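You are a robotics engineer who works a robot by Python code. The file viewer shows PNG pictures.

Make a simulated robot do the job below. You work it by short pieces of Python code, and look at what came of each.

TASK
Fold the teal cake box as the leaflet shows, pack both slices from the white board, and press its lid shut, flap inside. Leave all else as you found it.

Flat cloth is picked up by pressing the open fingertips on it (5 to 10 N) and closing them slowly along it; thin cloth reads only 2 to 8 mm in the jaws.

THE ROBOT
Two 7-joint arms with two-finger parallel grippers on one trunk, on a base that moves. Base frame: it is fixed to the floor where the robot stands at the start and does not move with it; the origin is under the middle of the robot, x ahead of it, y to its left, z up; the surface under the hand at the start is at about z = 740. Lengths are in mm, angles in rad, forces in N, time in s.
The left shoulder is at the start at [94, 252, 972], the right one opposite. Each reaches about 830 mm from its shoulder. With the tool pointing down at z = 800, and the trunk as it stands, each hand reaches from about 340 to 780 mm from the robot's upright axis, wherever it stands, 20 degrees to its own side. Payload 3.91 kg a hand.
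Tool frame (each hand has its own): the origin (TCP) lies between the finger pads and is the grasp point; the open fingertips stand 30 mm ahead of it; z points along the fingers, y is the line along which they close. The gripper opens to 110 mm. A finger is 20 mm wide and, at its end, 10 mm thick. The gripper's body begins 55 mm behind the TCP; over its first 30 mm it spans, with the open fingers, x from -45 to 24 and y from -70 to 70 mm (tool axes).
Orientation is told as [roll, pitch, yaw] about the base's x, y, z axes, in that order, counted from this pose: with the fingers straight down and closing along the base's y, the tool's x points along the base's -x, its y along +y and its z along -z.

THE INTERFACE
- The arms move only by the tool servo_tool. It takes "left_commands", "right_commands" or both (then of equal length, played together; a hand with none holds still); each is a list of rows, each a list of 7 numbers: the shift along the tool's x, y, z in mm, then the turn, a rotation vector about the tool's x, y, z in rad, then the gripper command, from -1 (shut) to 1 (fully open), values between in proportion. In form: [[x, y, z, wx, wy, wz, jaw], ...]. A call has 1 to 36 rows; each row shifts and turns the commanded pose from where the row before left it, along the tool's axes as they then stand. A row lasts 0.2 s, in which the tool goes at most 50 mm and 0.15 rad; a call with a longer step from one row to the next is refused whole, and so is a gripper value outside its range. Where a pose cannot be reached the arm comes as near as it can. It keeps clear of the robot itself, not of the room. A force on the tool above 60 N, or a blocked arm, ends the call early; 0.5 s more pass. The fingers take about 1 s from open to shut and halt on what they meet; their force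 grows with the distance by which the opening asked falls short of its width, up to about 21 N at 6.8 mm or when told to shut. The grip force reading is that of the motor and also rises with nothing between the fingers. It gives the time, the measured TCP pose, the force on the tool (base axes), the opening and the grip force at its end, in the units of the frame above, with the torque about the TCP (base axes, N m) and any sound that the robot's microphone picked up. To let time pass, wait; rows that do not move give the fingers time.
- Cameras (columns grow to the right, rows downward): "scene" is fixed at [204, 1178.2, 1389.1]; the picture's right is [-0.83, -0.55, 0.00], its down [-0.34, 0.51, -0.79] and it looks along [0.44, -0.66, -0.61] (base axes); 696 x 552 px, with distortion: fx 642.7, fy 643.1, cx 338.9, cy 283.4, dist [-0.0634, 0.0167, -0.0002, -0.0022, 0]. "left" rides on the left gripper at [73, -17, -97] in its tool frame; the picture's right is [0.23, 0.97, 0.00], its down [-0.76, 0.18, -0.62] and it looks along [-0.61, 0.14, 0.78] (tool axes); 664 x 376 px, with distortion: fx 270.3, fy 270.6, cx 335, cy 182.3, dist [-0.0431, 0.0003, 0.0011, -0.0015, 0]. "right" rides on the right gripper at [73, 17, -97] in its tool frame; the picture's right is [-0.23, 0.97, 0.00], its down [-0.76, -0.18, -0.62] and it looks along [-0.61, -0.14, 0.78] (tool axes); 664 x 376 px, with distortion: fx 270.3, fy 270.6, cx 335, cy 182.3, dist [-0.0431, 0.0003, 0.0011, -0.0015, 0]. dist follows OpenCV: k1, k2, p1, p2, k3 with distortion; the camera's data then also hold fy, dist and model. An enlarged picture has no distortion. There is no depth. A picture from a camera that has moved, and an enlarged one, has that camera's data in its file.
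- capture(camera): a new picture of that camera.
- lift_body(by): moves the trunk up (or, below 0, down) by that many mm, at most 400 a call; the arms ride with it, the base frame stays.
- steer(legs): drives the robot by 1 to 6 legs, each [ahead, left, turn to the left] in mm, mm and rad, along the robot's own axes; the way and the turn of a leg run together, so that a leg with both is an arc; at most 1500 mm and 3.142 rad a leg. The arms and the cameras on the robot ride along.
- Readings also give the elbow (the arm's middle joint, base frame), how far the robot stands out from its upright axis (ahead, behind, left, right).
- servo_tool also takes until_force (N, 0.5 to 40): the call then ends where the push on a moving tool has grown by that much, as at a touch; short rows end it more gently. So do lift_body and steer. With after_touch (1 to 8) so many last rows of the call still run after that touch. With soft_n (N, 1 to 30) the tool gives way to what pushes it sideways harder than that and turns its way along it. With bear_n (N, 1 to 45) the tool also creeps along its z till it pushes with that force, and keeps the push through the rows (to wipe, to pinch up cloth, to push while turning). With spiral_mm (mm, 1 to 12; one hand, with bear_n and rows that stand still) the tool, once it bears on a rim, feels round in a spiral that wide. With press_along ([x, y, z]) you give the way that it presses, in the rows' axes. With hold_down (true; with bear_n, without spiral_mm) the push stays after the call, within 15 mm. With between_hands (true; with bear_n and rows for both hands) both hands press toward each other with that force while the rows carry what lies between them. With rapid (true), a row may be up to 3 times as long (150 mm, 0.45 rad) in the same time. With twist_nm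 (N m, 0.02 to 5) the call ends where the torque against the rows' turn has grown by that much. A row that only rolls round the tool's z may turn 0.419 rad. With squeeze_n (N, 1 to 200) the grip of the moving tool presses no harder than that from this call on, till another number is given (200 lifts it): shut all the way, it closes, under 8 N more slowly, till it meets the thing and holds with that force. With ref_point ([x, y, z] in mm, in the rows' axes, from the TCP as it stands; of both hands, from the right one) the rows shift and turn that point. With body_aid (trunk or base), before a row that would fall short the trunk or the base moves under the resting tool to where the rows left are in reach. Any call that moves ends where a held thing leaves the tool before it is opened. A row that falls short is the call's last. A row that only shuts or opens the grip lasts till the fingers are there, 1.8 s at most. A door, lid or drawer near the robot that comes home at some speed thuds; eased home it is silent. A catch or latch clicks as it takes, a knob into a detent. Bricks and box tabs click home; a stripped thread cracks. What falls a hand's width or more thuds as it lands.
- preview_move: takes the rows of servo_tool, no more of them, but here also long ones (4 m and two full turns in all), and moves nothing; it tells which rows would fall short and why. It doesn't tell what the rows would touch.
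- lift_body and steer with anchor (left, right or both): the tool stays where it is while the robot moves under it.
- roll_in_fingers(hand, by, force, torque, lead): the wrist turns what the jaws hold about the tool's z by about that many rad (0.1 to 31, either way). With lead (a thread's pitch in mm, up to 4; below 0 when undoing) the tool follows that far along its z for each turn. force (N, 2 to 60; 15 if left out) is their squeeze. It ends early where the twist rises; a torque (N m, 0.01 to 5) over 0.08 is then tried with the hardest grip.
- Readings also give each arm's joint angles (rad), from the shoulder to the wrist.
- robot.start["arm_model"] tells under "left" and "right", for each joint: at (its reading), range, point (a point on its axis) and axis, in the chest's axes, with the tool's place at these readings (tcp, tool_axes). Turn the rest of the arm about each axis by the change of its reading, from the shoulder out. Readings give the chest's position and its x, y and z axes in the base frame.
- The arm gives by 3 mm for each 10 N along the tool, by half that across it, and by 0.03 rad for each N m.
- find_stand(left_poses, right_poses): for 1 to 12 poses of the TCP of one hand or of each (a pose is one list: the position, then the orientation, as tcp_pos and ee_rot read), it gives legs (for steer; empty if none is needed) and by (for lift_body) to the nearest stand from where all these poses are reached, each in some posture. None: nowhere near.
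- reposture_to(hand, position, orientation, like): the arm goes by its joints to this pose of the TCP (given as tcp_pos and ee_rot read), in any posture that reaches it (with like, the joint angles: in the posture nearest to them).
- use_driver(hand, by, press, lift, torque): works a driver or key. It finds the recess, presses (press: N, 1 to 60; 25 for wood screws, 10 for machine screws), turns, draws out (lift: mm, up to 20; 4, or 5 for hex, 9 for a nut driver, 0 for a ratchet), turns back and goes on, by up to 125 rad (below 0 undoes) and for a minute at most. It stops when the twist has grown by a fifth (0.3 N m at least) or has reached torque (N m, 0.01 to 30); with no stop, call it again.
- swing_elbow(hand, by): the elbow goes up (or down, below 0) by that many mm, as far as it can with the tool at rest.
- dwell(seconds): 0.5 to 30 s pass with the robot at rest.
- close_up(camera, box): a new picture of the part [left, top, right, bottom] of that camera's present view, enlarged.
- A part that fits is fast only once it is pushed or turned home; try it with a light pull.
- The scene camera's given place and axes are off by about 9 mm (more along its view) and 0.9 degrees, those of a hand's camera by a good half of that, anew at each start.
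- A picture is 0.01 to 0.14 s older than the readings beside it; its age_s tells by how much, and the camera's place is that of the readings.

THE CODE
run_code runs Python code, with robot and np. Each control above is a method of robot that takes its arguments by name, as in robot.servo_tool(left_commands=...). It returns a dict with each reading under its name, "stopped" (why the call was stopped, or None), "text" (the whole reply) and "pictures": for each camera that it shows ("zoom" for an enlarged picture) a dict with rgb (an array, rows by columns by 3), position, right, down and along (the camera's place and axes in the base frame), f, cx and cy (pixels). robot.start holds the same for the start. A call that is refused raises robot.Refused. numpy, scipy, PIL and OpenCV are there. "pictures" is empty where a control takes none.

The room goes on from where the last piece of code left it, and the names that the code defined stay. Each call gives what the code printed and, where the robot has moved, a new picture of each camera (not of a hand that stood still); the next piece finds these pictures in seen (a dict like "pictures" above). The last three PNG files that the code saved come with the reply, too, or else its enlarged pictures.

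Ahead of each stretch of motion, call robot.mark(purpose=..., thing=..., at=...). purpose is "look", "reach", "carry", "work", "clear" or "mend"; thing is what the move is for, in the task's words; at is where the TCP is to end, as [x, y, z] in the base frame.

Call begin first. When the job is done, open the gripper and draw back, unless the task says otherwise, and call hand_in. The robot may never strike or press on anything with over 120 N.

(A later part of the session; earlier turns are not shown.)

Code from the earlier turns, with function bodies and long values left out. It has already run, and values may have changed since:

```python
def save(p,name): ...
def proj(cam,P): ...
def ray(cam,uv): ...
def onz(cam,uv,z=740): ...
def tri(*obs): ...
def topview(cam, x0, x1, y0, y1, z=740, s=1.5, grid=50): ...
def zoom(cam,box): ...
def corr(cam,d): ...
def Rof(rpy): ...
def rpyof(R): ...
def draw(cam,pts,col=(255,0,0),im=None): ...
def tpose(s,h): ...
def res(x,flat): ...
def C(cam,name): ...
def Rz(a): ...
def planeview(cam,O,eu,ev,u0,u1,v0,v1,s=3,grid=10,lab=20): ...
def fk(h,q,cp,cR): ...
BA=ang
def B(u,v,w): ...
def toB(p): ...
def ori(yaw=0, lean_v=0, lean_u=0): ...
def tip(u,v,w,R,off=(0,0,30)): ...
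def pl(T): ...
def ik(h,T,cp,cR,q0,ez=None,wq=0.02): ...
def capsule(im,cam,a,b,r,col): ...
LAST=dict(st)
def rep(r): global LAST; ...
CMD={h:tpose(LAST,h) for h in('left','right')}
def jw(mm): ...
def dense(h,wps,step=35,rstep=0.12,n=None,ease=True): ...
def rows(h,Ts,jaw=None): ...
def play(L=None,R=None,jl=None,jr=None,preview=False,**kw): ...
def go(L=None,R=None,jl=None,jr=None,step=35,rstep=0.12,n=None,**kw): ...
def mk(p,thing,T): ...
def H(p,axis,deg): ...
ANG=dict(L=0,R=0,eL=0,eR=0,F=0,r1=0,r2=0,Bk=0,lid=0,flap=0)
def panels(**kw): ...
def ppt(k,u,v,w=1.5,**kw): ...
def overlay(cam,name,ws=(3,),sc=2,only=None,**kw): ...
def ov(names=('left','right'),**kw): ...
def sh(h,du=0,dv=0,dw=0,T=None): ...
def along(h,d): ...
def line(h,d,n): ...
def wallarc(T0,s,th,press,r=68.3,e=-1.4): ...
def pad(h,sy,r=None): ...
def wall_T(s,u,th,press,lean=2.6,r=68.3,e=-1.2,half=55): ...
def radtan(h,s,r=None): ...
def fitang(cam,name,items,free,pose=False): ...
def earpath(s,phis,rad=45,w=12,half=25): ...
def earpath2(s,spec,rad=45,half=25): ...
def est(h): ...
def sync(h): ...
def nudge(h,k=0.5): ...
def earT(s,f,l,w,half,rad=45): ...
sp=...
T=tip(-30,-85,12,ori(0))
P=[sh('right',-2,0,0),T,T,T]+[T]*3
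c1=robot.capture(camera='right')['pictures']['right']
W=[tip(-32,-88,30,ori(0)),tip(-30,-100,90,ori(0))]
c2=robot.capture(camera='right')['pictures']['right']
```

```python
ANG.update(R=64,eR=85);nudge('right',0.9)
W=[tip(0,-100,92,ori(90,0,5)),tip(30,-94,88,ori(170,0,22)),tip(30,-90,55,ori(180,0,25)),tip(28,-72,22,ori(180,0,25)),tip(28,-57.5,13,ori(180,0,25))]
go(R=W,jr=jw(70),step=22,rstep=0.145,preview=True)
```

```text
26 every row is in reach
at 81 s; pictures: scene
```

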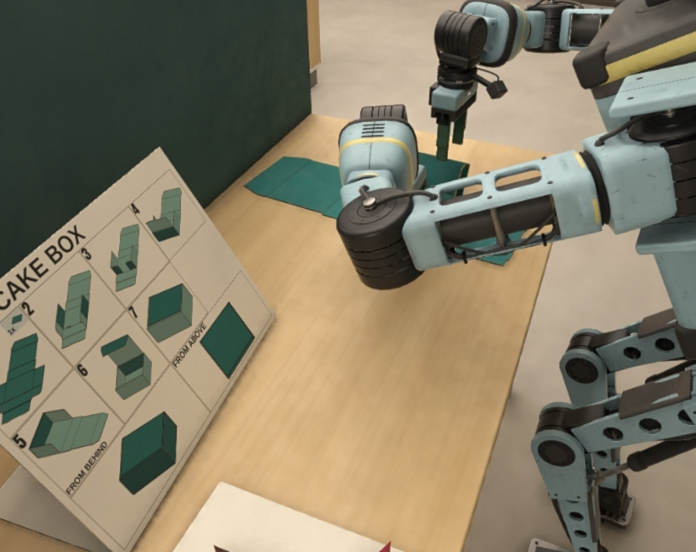

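```python
W=[tip(0,-100,92,ori(90,0,5)),tip(30,-97,88,ori(170,0,22)),tip(30,-95,52,ori(180,0,25)),tip(28,-75,24,ori(180,0,25)),tip(28,-61,14,ori(180,0,25))]
mk('reach','teal cake box: right side wall',W[-1])
r=go(R=W,jr=jw(70),step=22,rstep=0.145);print(pad('right',1),pad('right',-1))
c2=robot.capture(camera='right')['pictures']['right'];save(overlay(c2,'right',R=87),'a.png')
```

```text
t 87.0 stopped: None
L tip [ 6.23 41.27  5.27] rpy [ -0.1 -18.  -90. ] F [-3.18  5.75 23.6 ] T [ 0.15  0.23 -0.09] w 85.5 0.1
R tip [ 27.79 -62.46  13.83] rpy [   0.4  -25.1 -180. ] F [ 0.6  -0.04 -0.4 ] T [ 0.04  0.01 -0.01] w 69.5 0.0
  >> right joints allow a turn about the tool's z of: [5.236, -0.698]
    right meas-cmd [-0.17 -1.24 -0.19]
[ 27.91 -97.21  14.05] [ 27.66 -27.71  13.61]
at 87 s; pictures: scene, right, a.png
```

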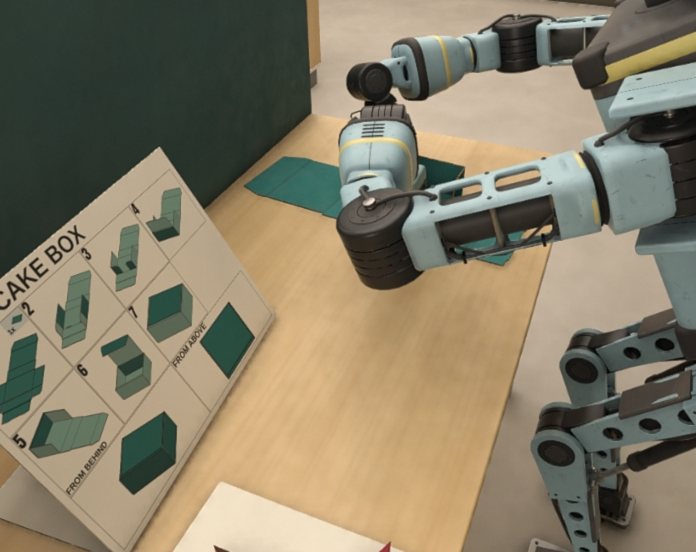

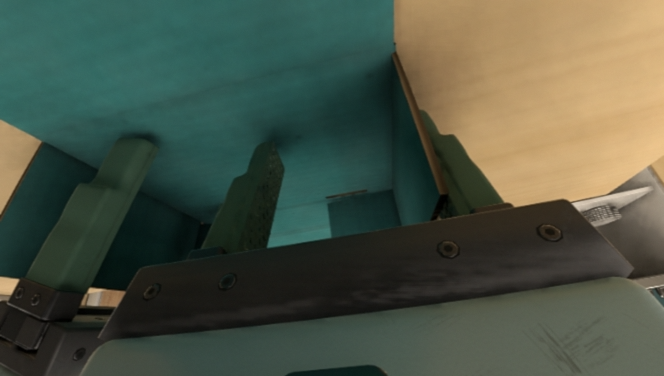

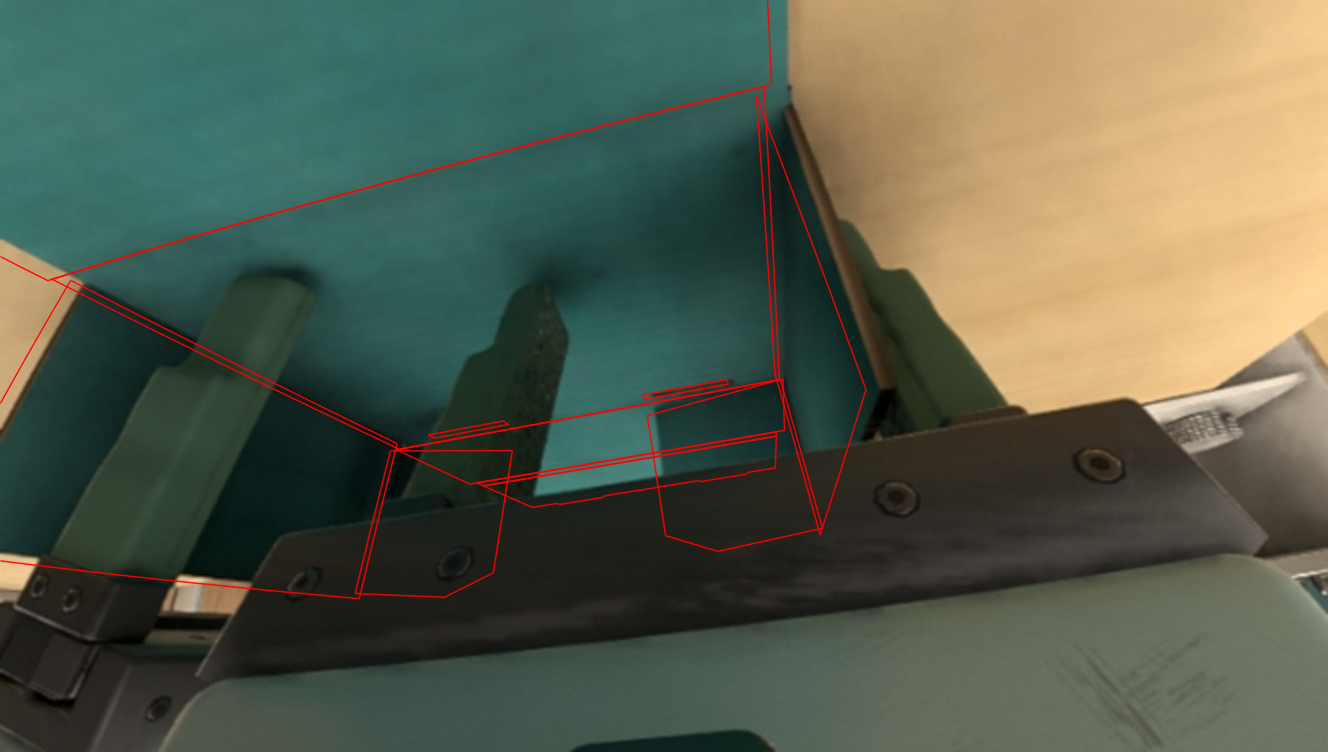

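```python
P=dense('right',[tip(28,-59.5,9.5,ori(180,2,25))],n=3)
mk('work','teal cake box: hold the floor down',P[-1])
r=play(R=P,bear_n=26,hold_down=True,press_along=[float(a) for a in P[-1][1].T@[0,0,-1]])
ANG.update(R=90)
sync('left')
def oF(lam): return ori(-90,0,-lam)
print(Rz(BA).T@oF(2.6))
W=[tip(2,46,45,ori(-90,18)),tip(-20,48,92,ori(-90,15)),tip(-110,20,98,ori(-90,5)),tip(-160,-5,55,oF(2.6)),tip(-218,-8,7,oF(2.6),(0,-55,30))]
go(L=W,step=30,preview=True)
c2=robot.capture(camera='right')['pictures']['right'];save(overlay(c2,'right'),'a.png')
```

```text
t 88.0 stopped: None
L tip [ 5.49 39.99  5.45] rpy [  0.1 -17.9 -90. ] F [ 0.38  6.39 25.5 ] T [ 0.19  0.4  -0.08] w 85.5 0.0
R tip [ 27.03 -62.24   6.3 ] rpy [   0.9  -24.9 -179. ] F [-2.82 -8.11 26.  ] T [0.65 0.19 0.08] w 67.8 0.0
  >> right joints allow a turn about the tool's z of: [5.236, -0.698]
    right meas-cmd [-1.01 -3.12 -3.17]
[[-0.    1.    0.05]
 [ 1.    0.    0.  ]
 [-0.    0.05 -1.  ]]
12 every row is in reach
at 88 s; pictures: scene, right, a.png
```

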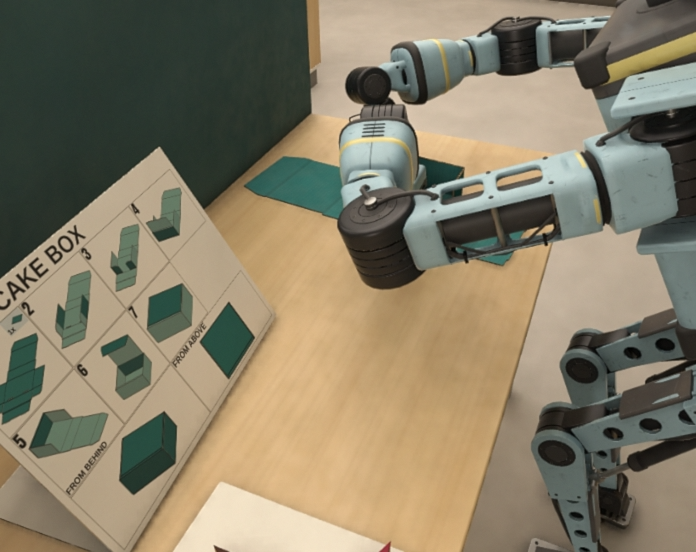

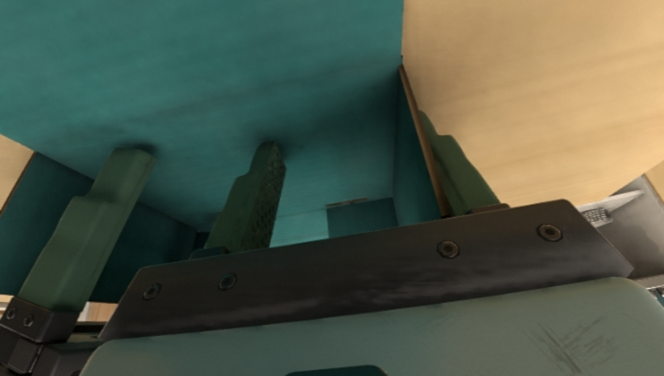

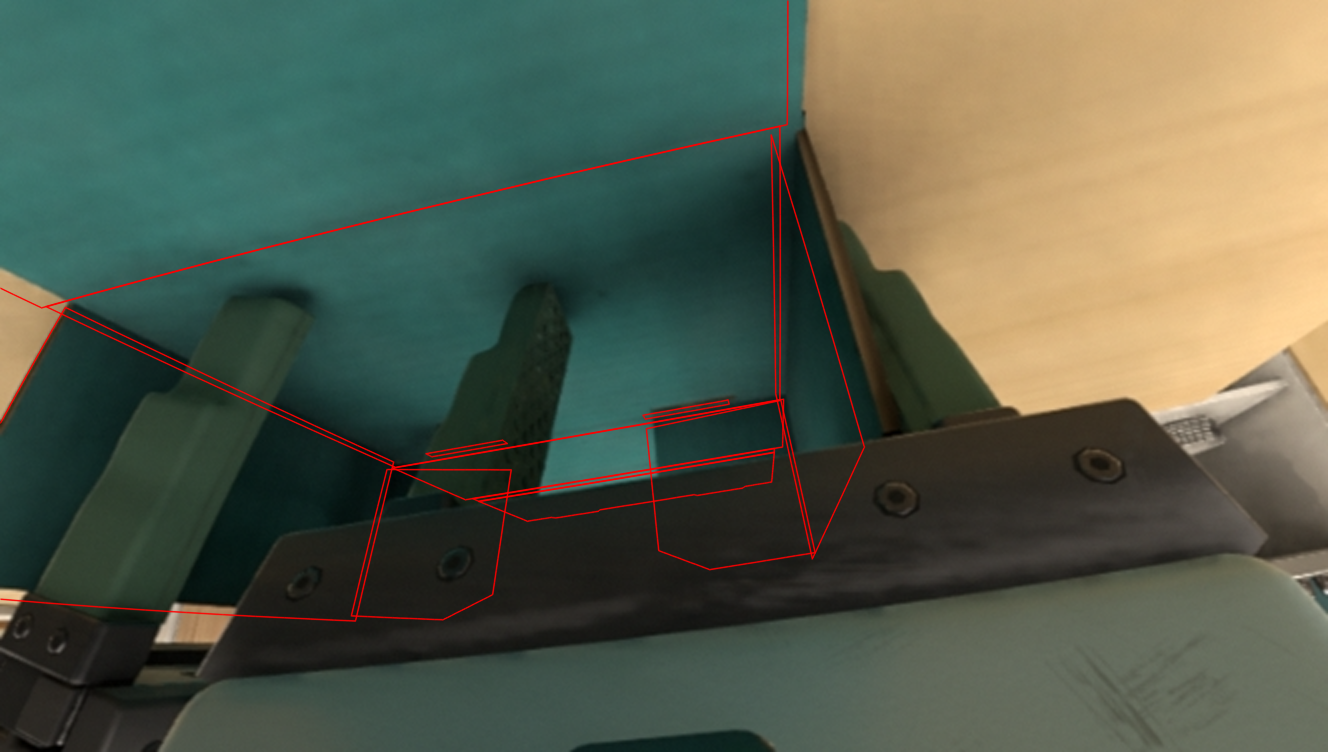

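```python
BO=B(0,-2.5,0)
W=[tip(2,48,45,ori(-90,18)),tip(-20,50,92,ori(-90,15)),tip(-110,20,98,ori(-90,5)),tip(-160,-5,55,oF(2.6)),tip(-218,-8,7,oF(2.6),(0,-55,30))]
mk('reach','teal cake box: front wall',W[-1])
r=go(L=W,step=30,jl=[jw(85)]*5+[1]);print(pad('left',-1),pad('left',1))
ov(('left','scene'))
```

```text
t 90.8 stopped: None
L tip [-163.89   -4.35    8.51] rpy [  1.8   0.1 -90.1] F [-0.16  0.51  0.6 ] T [-0.   -0.01  0.02] w 110.0 0.0
R tip [ 27.46 -59.44   6.13] rpy [   0.5  -25.1 -178.7] F [-4.39 -7.69 26.  ] T [0.75 0.23 0.15] w 67.9 0.1
  >> left joints allow a turn about the tool's z of: [3.316, -2.793]
    left meas-cmd [-0.4   3.59 -0.96]
[-218.87   -4.29    6.81] [-108.92   -4.42   10.22]
at 91 s; pictures: scene, left, a.png, b.png
```

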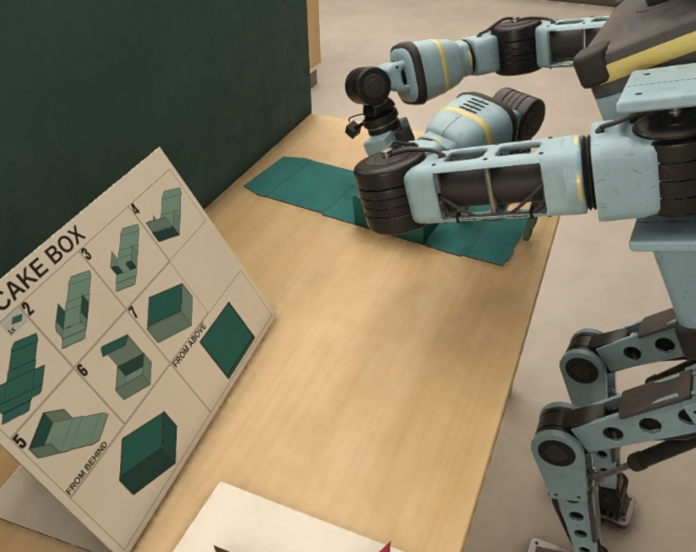

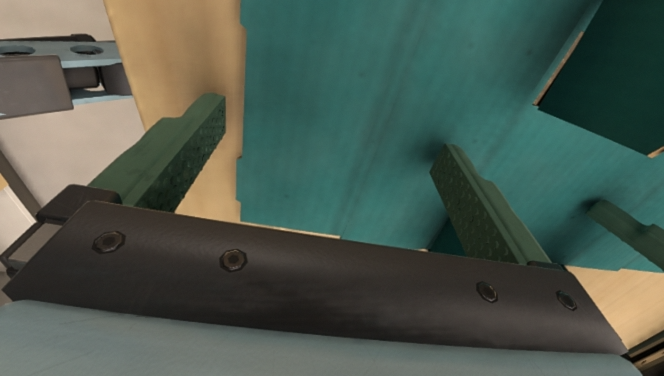

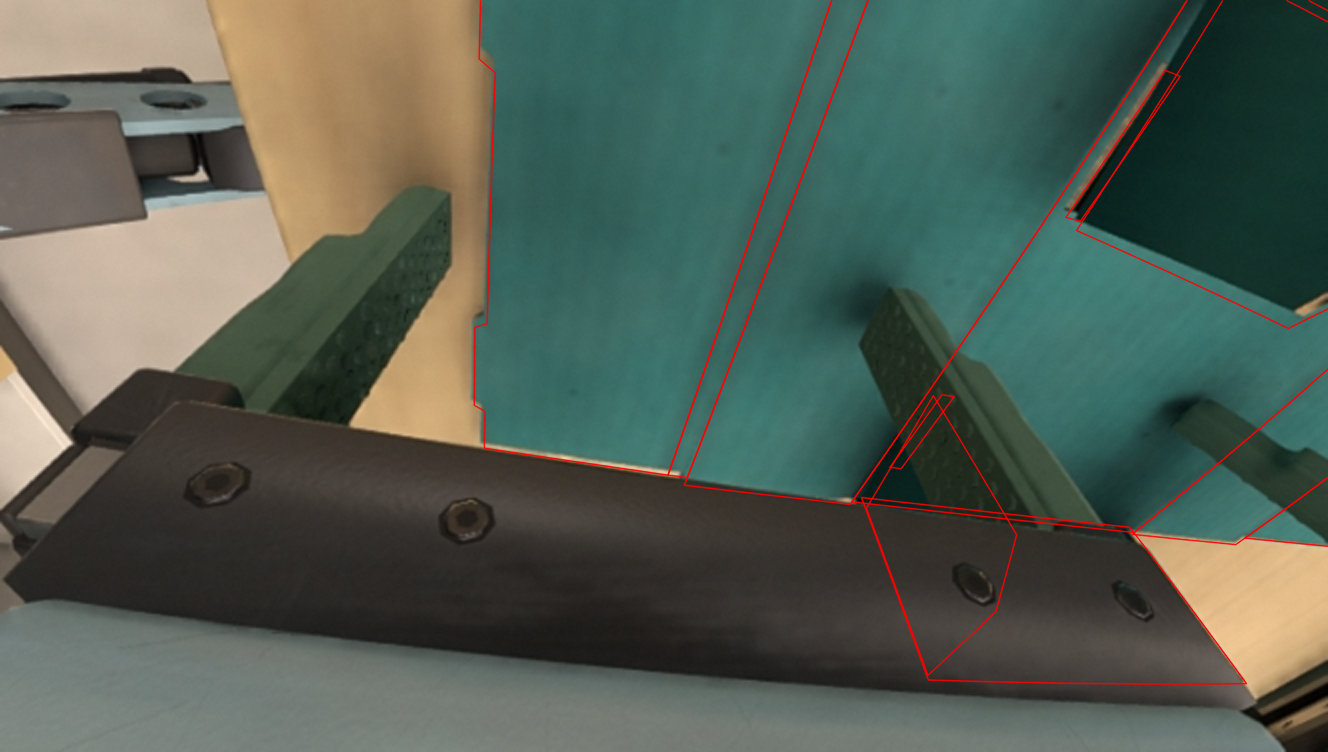

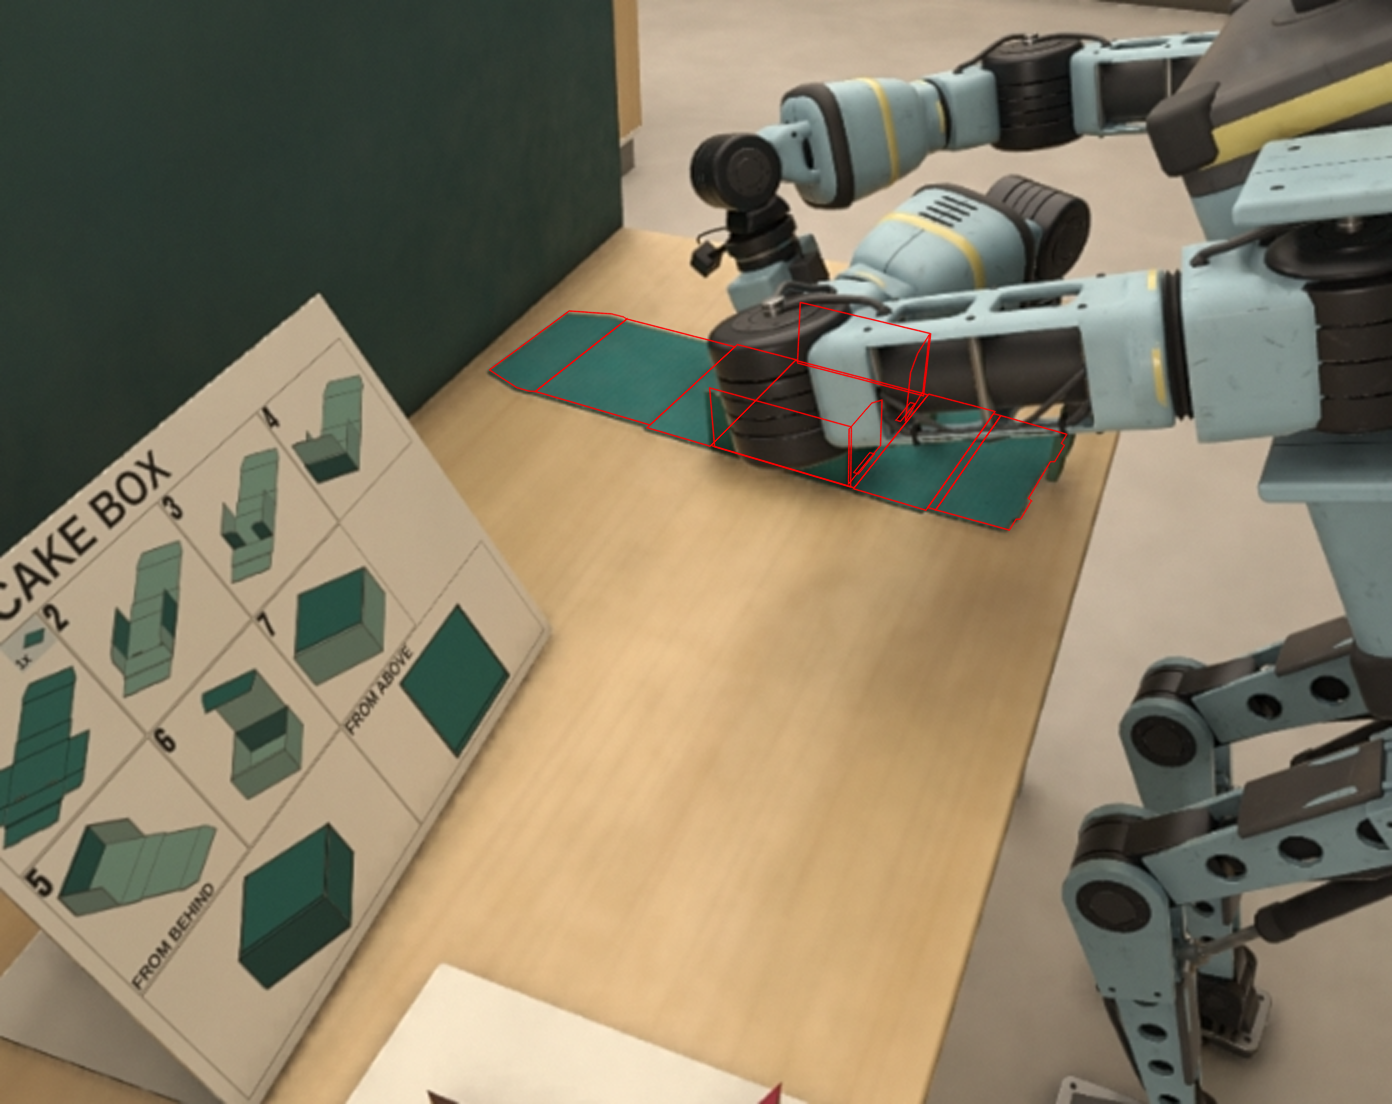

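```python
BO=B(0,1,0);nudge('left',0.8)
def fT(u,w,lam,half=55,v=-8): return tip(u,v,w,oF(lam),(0,-half,30))
P=[fT(-216,w,2.6) for w in(3.5,2.5,1.5,.5,-.5,-1.5,-2.5,-3.5)]
mk('reach','teal cake box: front wall',P[3])
r=play(L=P,until_force=2);print(pad('left',-1))
```

```text
t 92.4 stopped: stopped in row 5 (left hand): the force on the tool changed by as much as was asked; the commanded pose now lies on the row's line, as far along as the tool got
L tip [-161.35   -8.42    1.82] rpy [  2.3   0.3 -90.2] F [ 0.05 -0.61  0.6 ] T [-0.02  0.04 -0.03] w 110.0 0.0
R tip [ 29.37 -60.39   5.83] rpy [   0.5  -25.1 -178.7] F [-3.49 -6.46 26.9 ] T [0.76 0.24 0.14] w 68.0 0.0
  >> left joints allow a turn about the tool's z of: [3.316, -2.793] | stopped in row 5 (left hand): the force on the tool changed by as much as was asked; the commanded pose now lies on the row's line, as far along as the tool got
    left meas-cmd [-0.14 -0.59  2.84]
[-216.31   -8.17   -0.37]
at 92 s; pictures: scene, left
```

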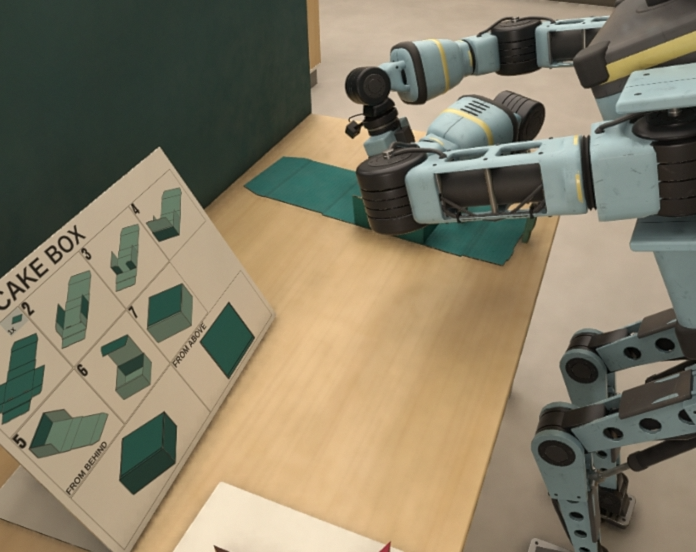

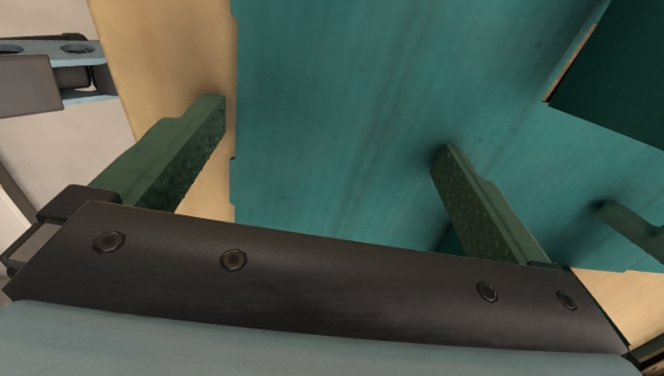

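```python
CMD['left']=fT(-216,0.2,2.4)
P=[fT(u,0.3,2.7) for u in(-213,-210.5,-209)]
mk('work','teal cake box: front wall',P[-1])
r=play(L=P+[P[-1]]*2);print(pad('left',-1))
save(zoom('left',[160,75,290,149]),'a.png')
```

```text
t 93.5 stopped: None
L tip [-156.43   -8.26    3.33] rpy [  2.5   0.  -90.2] F [-3.34 -0.45 -0.1 ] T [ 0.01  0.13 -0.02] w 110.0 0.1
R tip [ 29.43 -60.16   6.01] rpy [   0.7  -25.4 -179. ] F [-4.04 -7.02 26.4 ] T [0.79 0.26 0.14] w 68.0 0.0
  >> left joints allow a turn about the tool's z of: [3.316, -2.793]
    left meas-cmd [-2.24 -0.25  0.44]
[-211.37   -8.03    0.96]
at 94 s; pictures: scene, left, a.png
```

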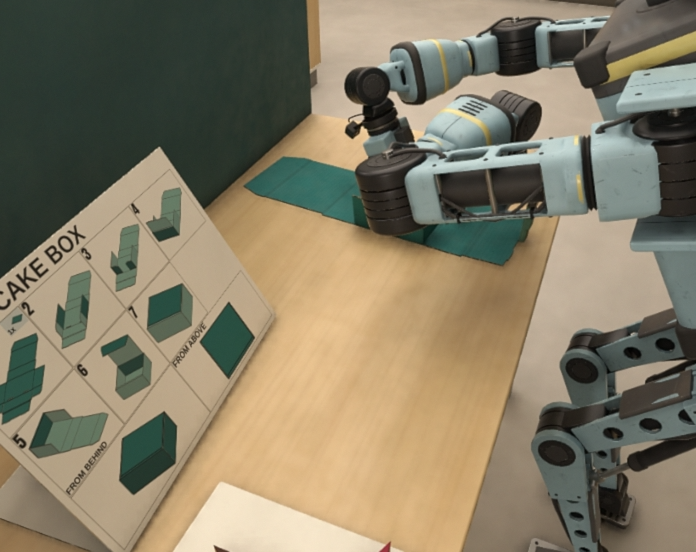

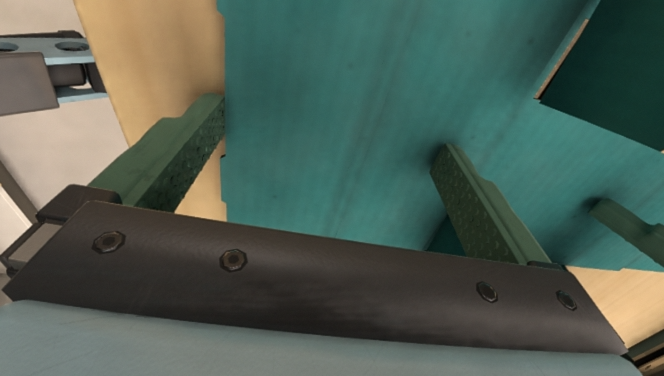

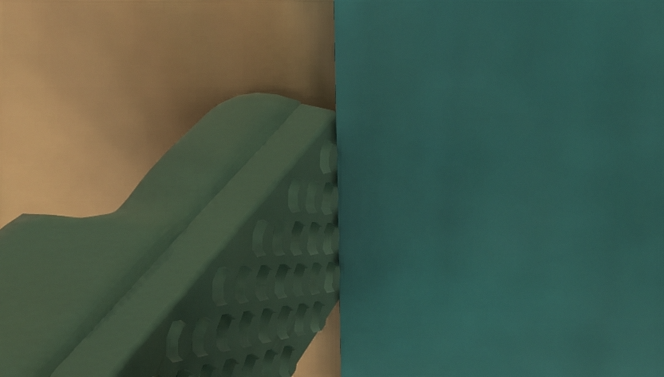

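```python
BO=B(1.7,0,0)
def farc(th,press,lam=2.7,half=55,r=140.6,e=-1.3):
    t=np.radians(th);rr=r-press
    return fT(-72-(rr*np.cos(t)-e*np.sin(t)),1.6+rr*np.sin(t)+e*np.cos(t),lam,half)
def frt(c=(-72,1.6),sy=-1):
    p=pad('left',sy);F=Rz(BA).T@LAST['left_force'];d=np.array([-(p[0]-c[0]),p[2]-c[1]]);n=np.linalg.norm(d);d/=n;f=np.array([-F[0],F[2]])
    print('pad',p,'r',round(n,1),'ang',round(np.degrees(np.arctan2(d[1],d[0])),1),'Fr',round(f@d,1),'Ft',round(f@[d[1],-d[0]],1))
P=[farc(a,p) for a,p in((0,3.6),(0.6,3.7),(2,3.8),(4.5,4),(7.5,4.2),(10,4.3))]
mk('work','teal cake box: front wall',P[-1])
r=play(L=P);frt()
save(zoom('left',[160,75,290,149]),'b.png');ov(('left',),F=10,only=['F','r1','r2','slotL'])
```

```text
t 95.1 stopped: None
L tip [-155.26   -7.75   27.32] rpy [  2.1   0.1 -90.2] F [-5.42 -0.09  0.6 ] T [0.03 0.22 0.01] w 110.0 0.1
R tip [ 28.19 -58.63   7.48] rpy [   0.6  -25.3 -179. ] F [-1.92 -5.47 25.9 ] T [0.78 0.17 0.12] w 68.5 0.1
  >> left joints allow a turn about the tool's z of: [3.316, -2.793]
    left meas-cmd [-3.44  0.22  0.75]
pad [-210.22   -7.58   25.29] r 140.2 ang 9.7 Fr 5.4 Ft 0.3
at 95 s; pictures: scene, left, b.png, a.png
```

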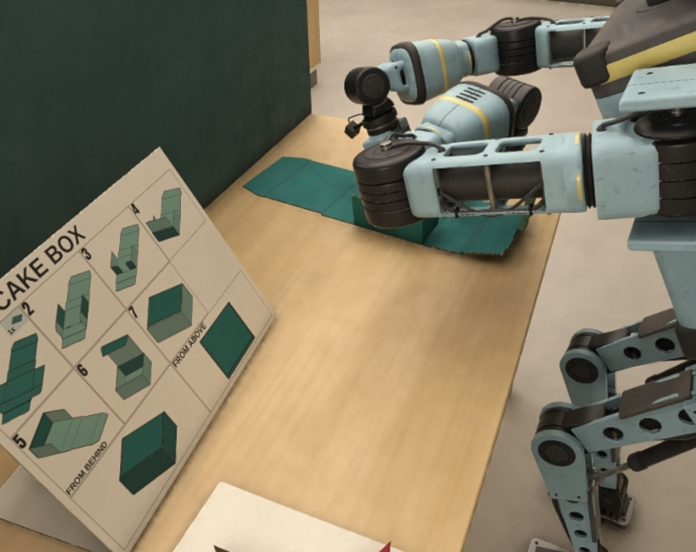

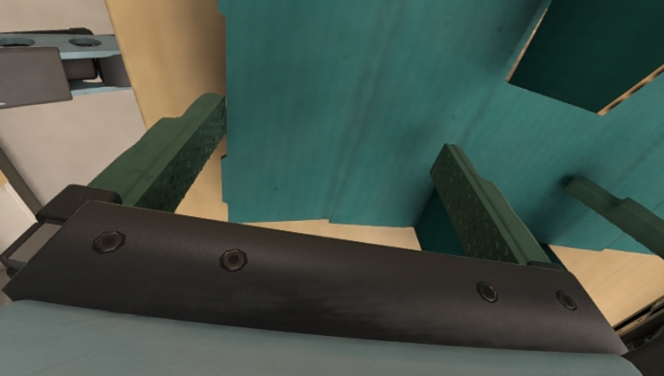

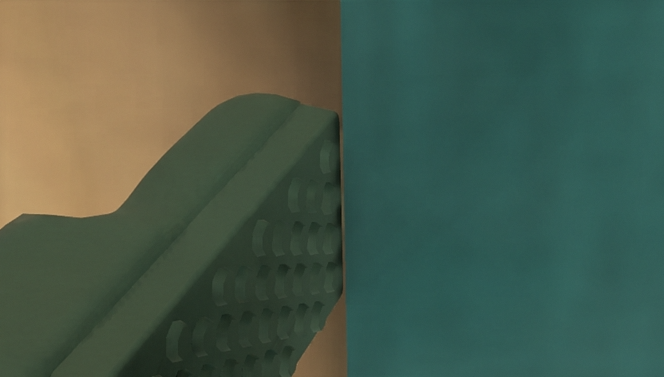

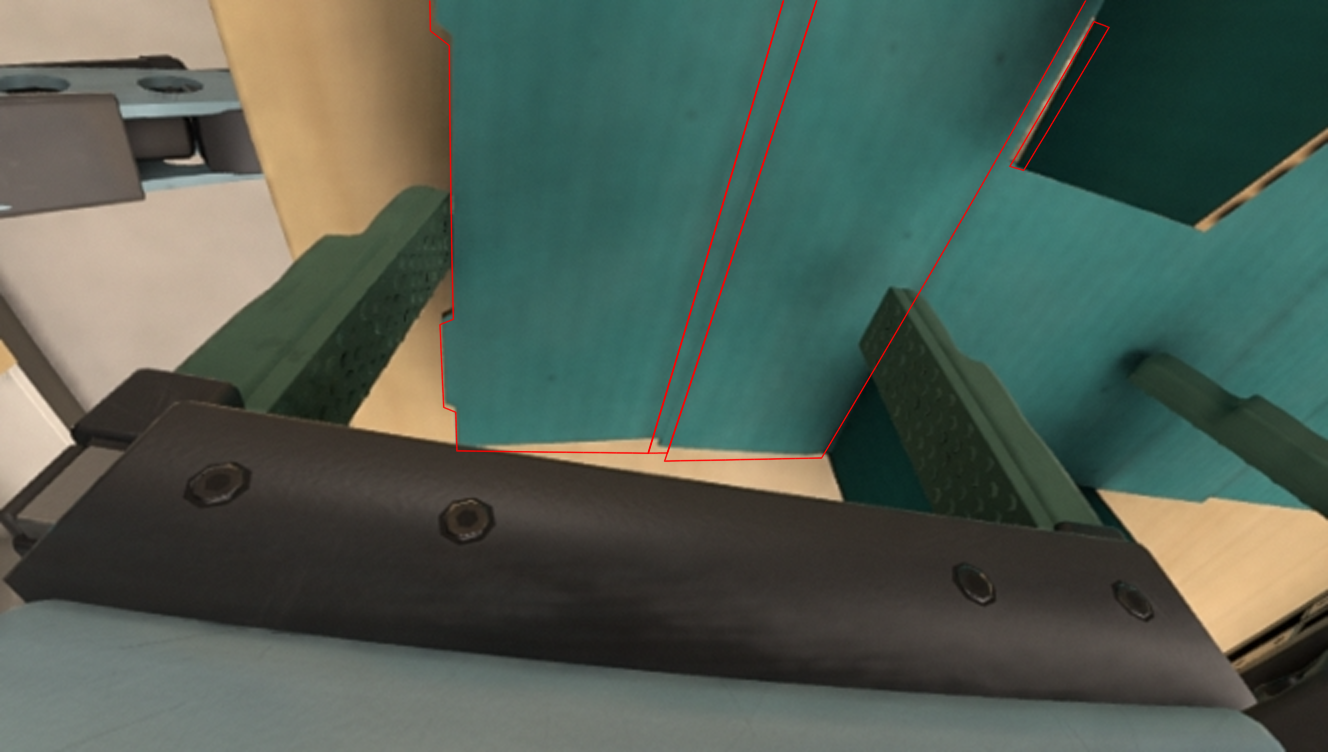

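```python
z=zoom('left',[210,150,440,280]);save(overlay(z,'left',F=6,r1=4,r2=4,only=['F','r1','r2']),'a.png')
z2=zoom('scene',[410,205,545,285]);save(overlay(z2,'scene',F=6,r1=4,r2=4,only=['F','r1','r2']),'b.png')
```

```text
at 95 s; pictures: a.png, b.png
```

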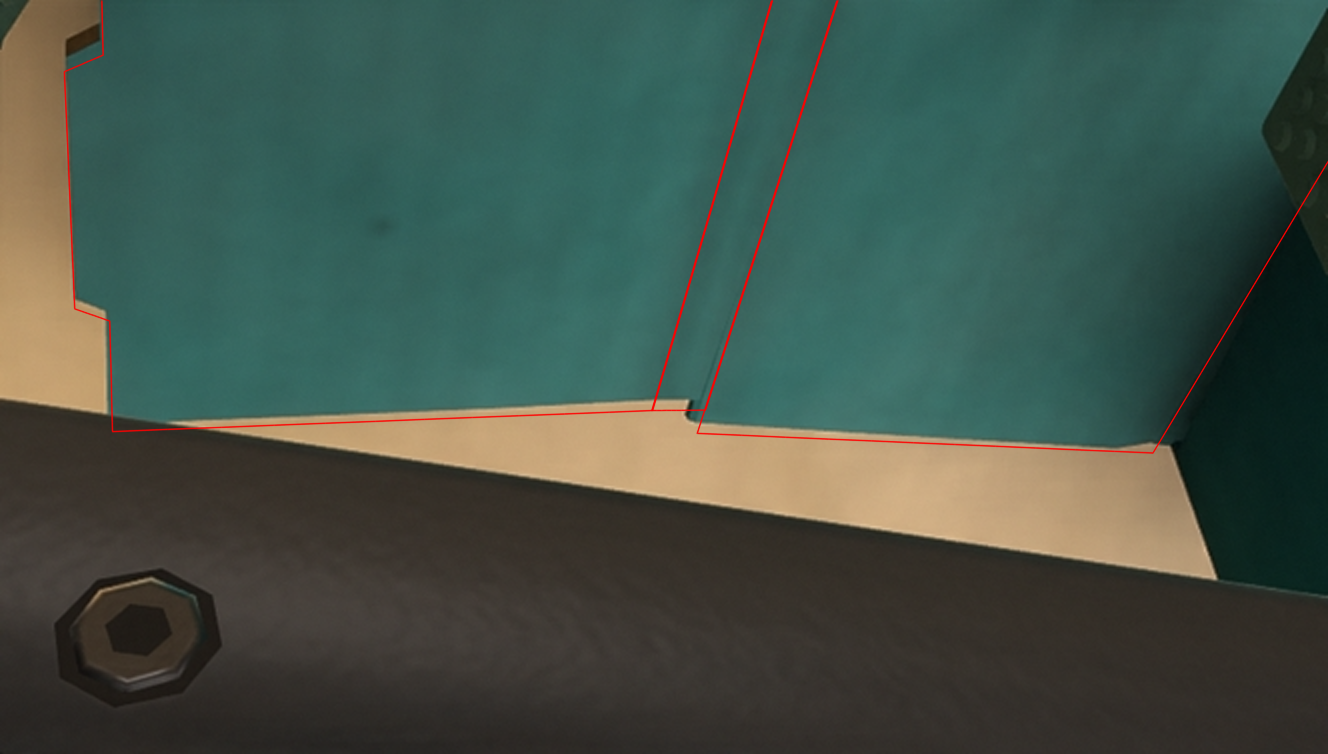

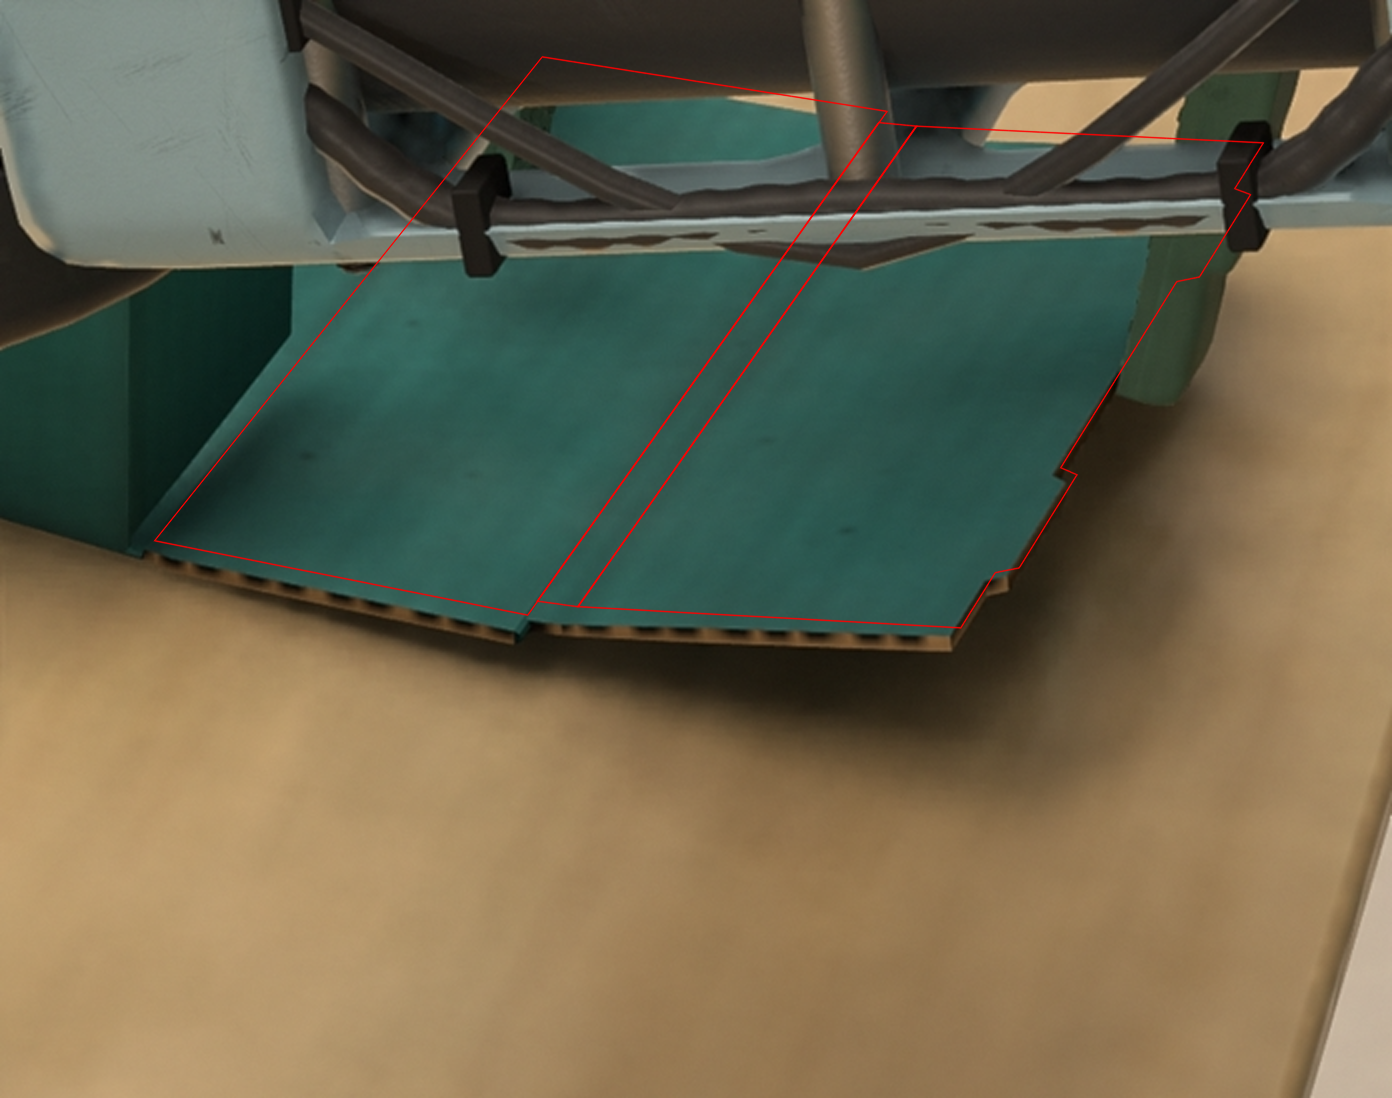

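```python
P=[farc(a,p,l) for a,p,l in((12,4.5,2.7),(15,4.9,3),(18,5.4,3.5),(21.5,5.9,4),(25,6.2,5),(29,6.3,6),(33,6.2,7),(36,6,8))]
mk('work','teal cake box: front wall',P[-1])
r=play(L=P);frt()
save(zoom('left',[160,75,290,149]),'b.png');ov(('left',),F=30,r1=6,r2=6,only=['F','r1','r2','slotL'])
```

```text
t 97.2 stopped: None
L tip [-129.59   -7.93   87.37] rpy [  7.7   0.3 -90.4] F [-3.27  0.55  0.5 ] T [-0.03  0.1   0.  ] w 110.0 0.0
R tip [ 28.4  -58.39   7.38] rpy [   0.5  -25.3 -179.1] F [-1.47 -6.21 27.1 ] T [0.83 0.17 0.09] w 68.6 0.2
  >> left joints allow a turn about the tool's z of: [3.316, -2.793]
    left meas-cmd [-2.26 -0.08  0.07]
pad [-184.09   -7.55   79.97] r 136.8 ang 35.0 Fr 3.0 Ft 1.5
at 97 s; pictures: scene, left, b.png, a.png
```

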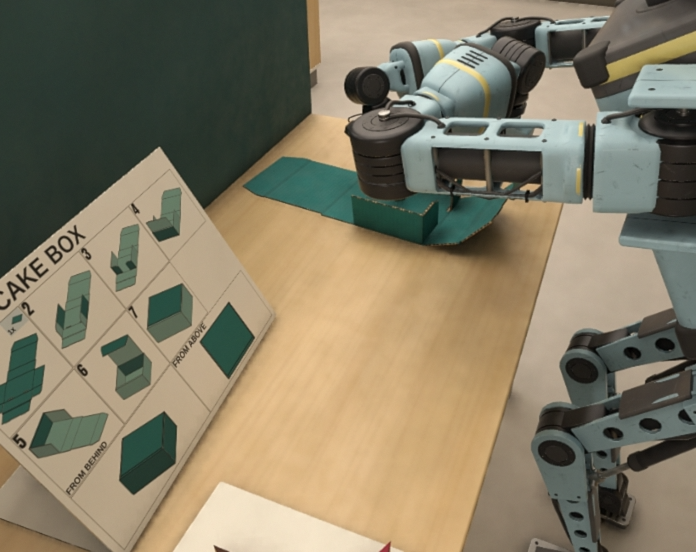

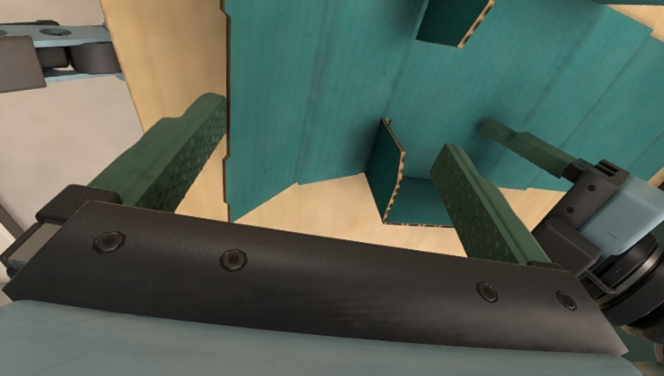

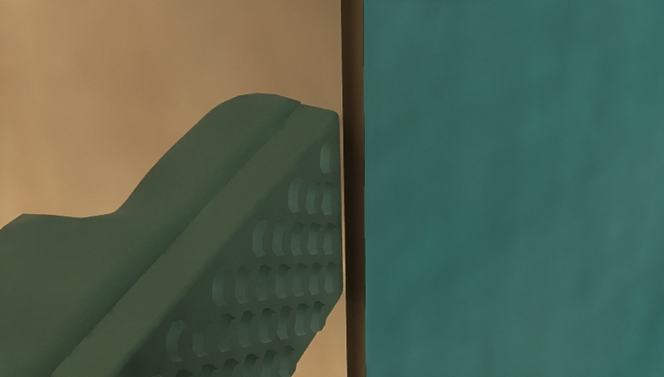

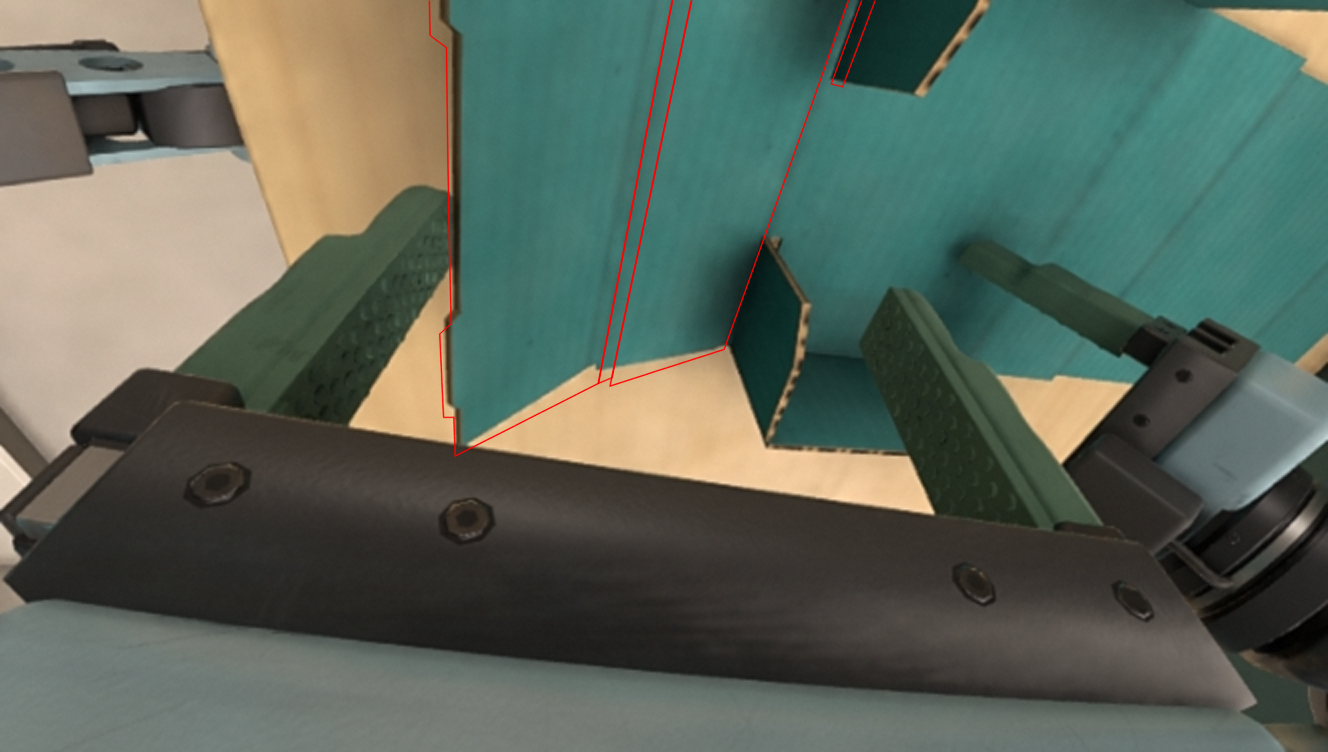

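```python
P=[farc(a,p,l) for a,p,l in((37.5,6.6,11),(40,7.3,15),(43,8,19),(46,8.8,23),(49,9.5,26))]
mk('work','teal cake box: front wall',P[-1])
r=play(L=P+[P[-1]]*2);frt()
save(zoom('left',[160,75,290,149]),'b.png')
z2=zoom('scene',[385,160,545,270]);save(overlay(z2,'scene',F=35,r1=14,r2=14,only=['F','r1','r2']),'a.png')
```

```text
t 99.3 stopped: None
L tip [-110.09   -7.81  124.55] rpy [ 26.1  -0.1 -90.1] F [-1.65  0.73 -0.6 ] T [ 0.01  0.08 -0.03] w 110.0 0.1
R tip [ 28.4  -58.33   7.38] rpy [   0.4  -25.3 -179.1] F [-0.8  -5.26 26.  ] T [0.86 0.17 0.09] w 68.7 0.0
  >> left joints allow a turn about the tool's z of: [3.665, -2.618]
    left meas-cmd [-0.57  0.24  0.74]
pad [-159.5    -7.73  100.38] r 132.0 ang 48.5 Fr 0.6 Ft 1.6
at 99 s; pictures: scene, left, b.png, a.png
```

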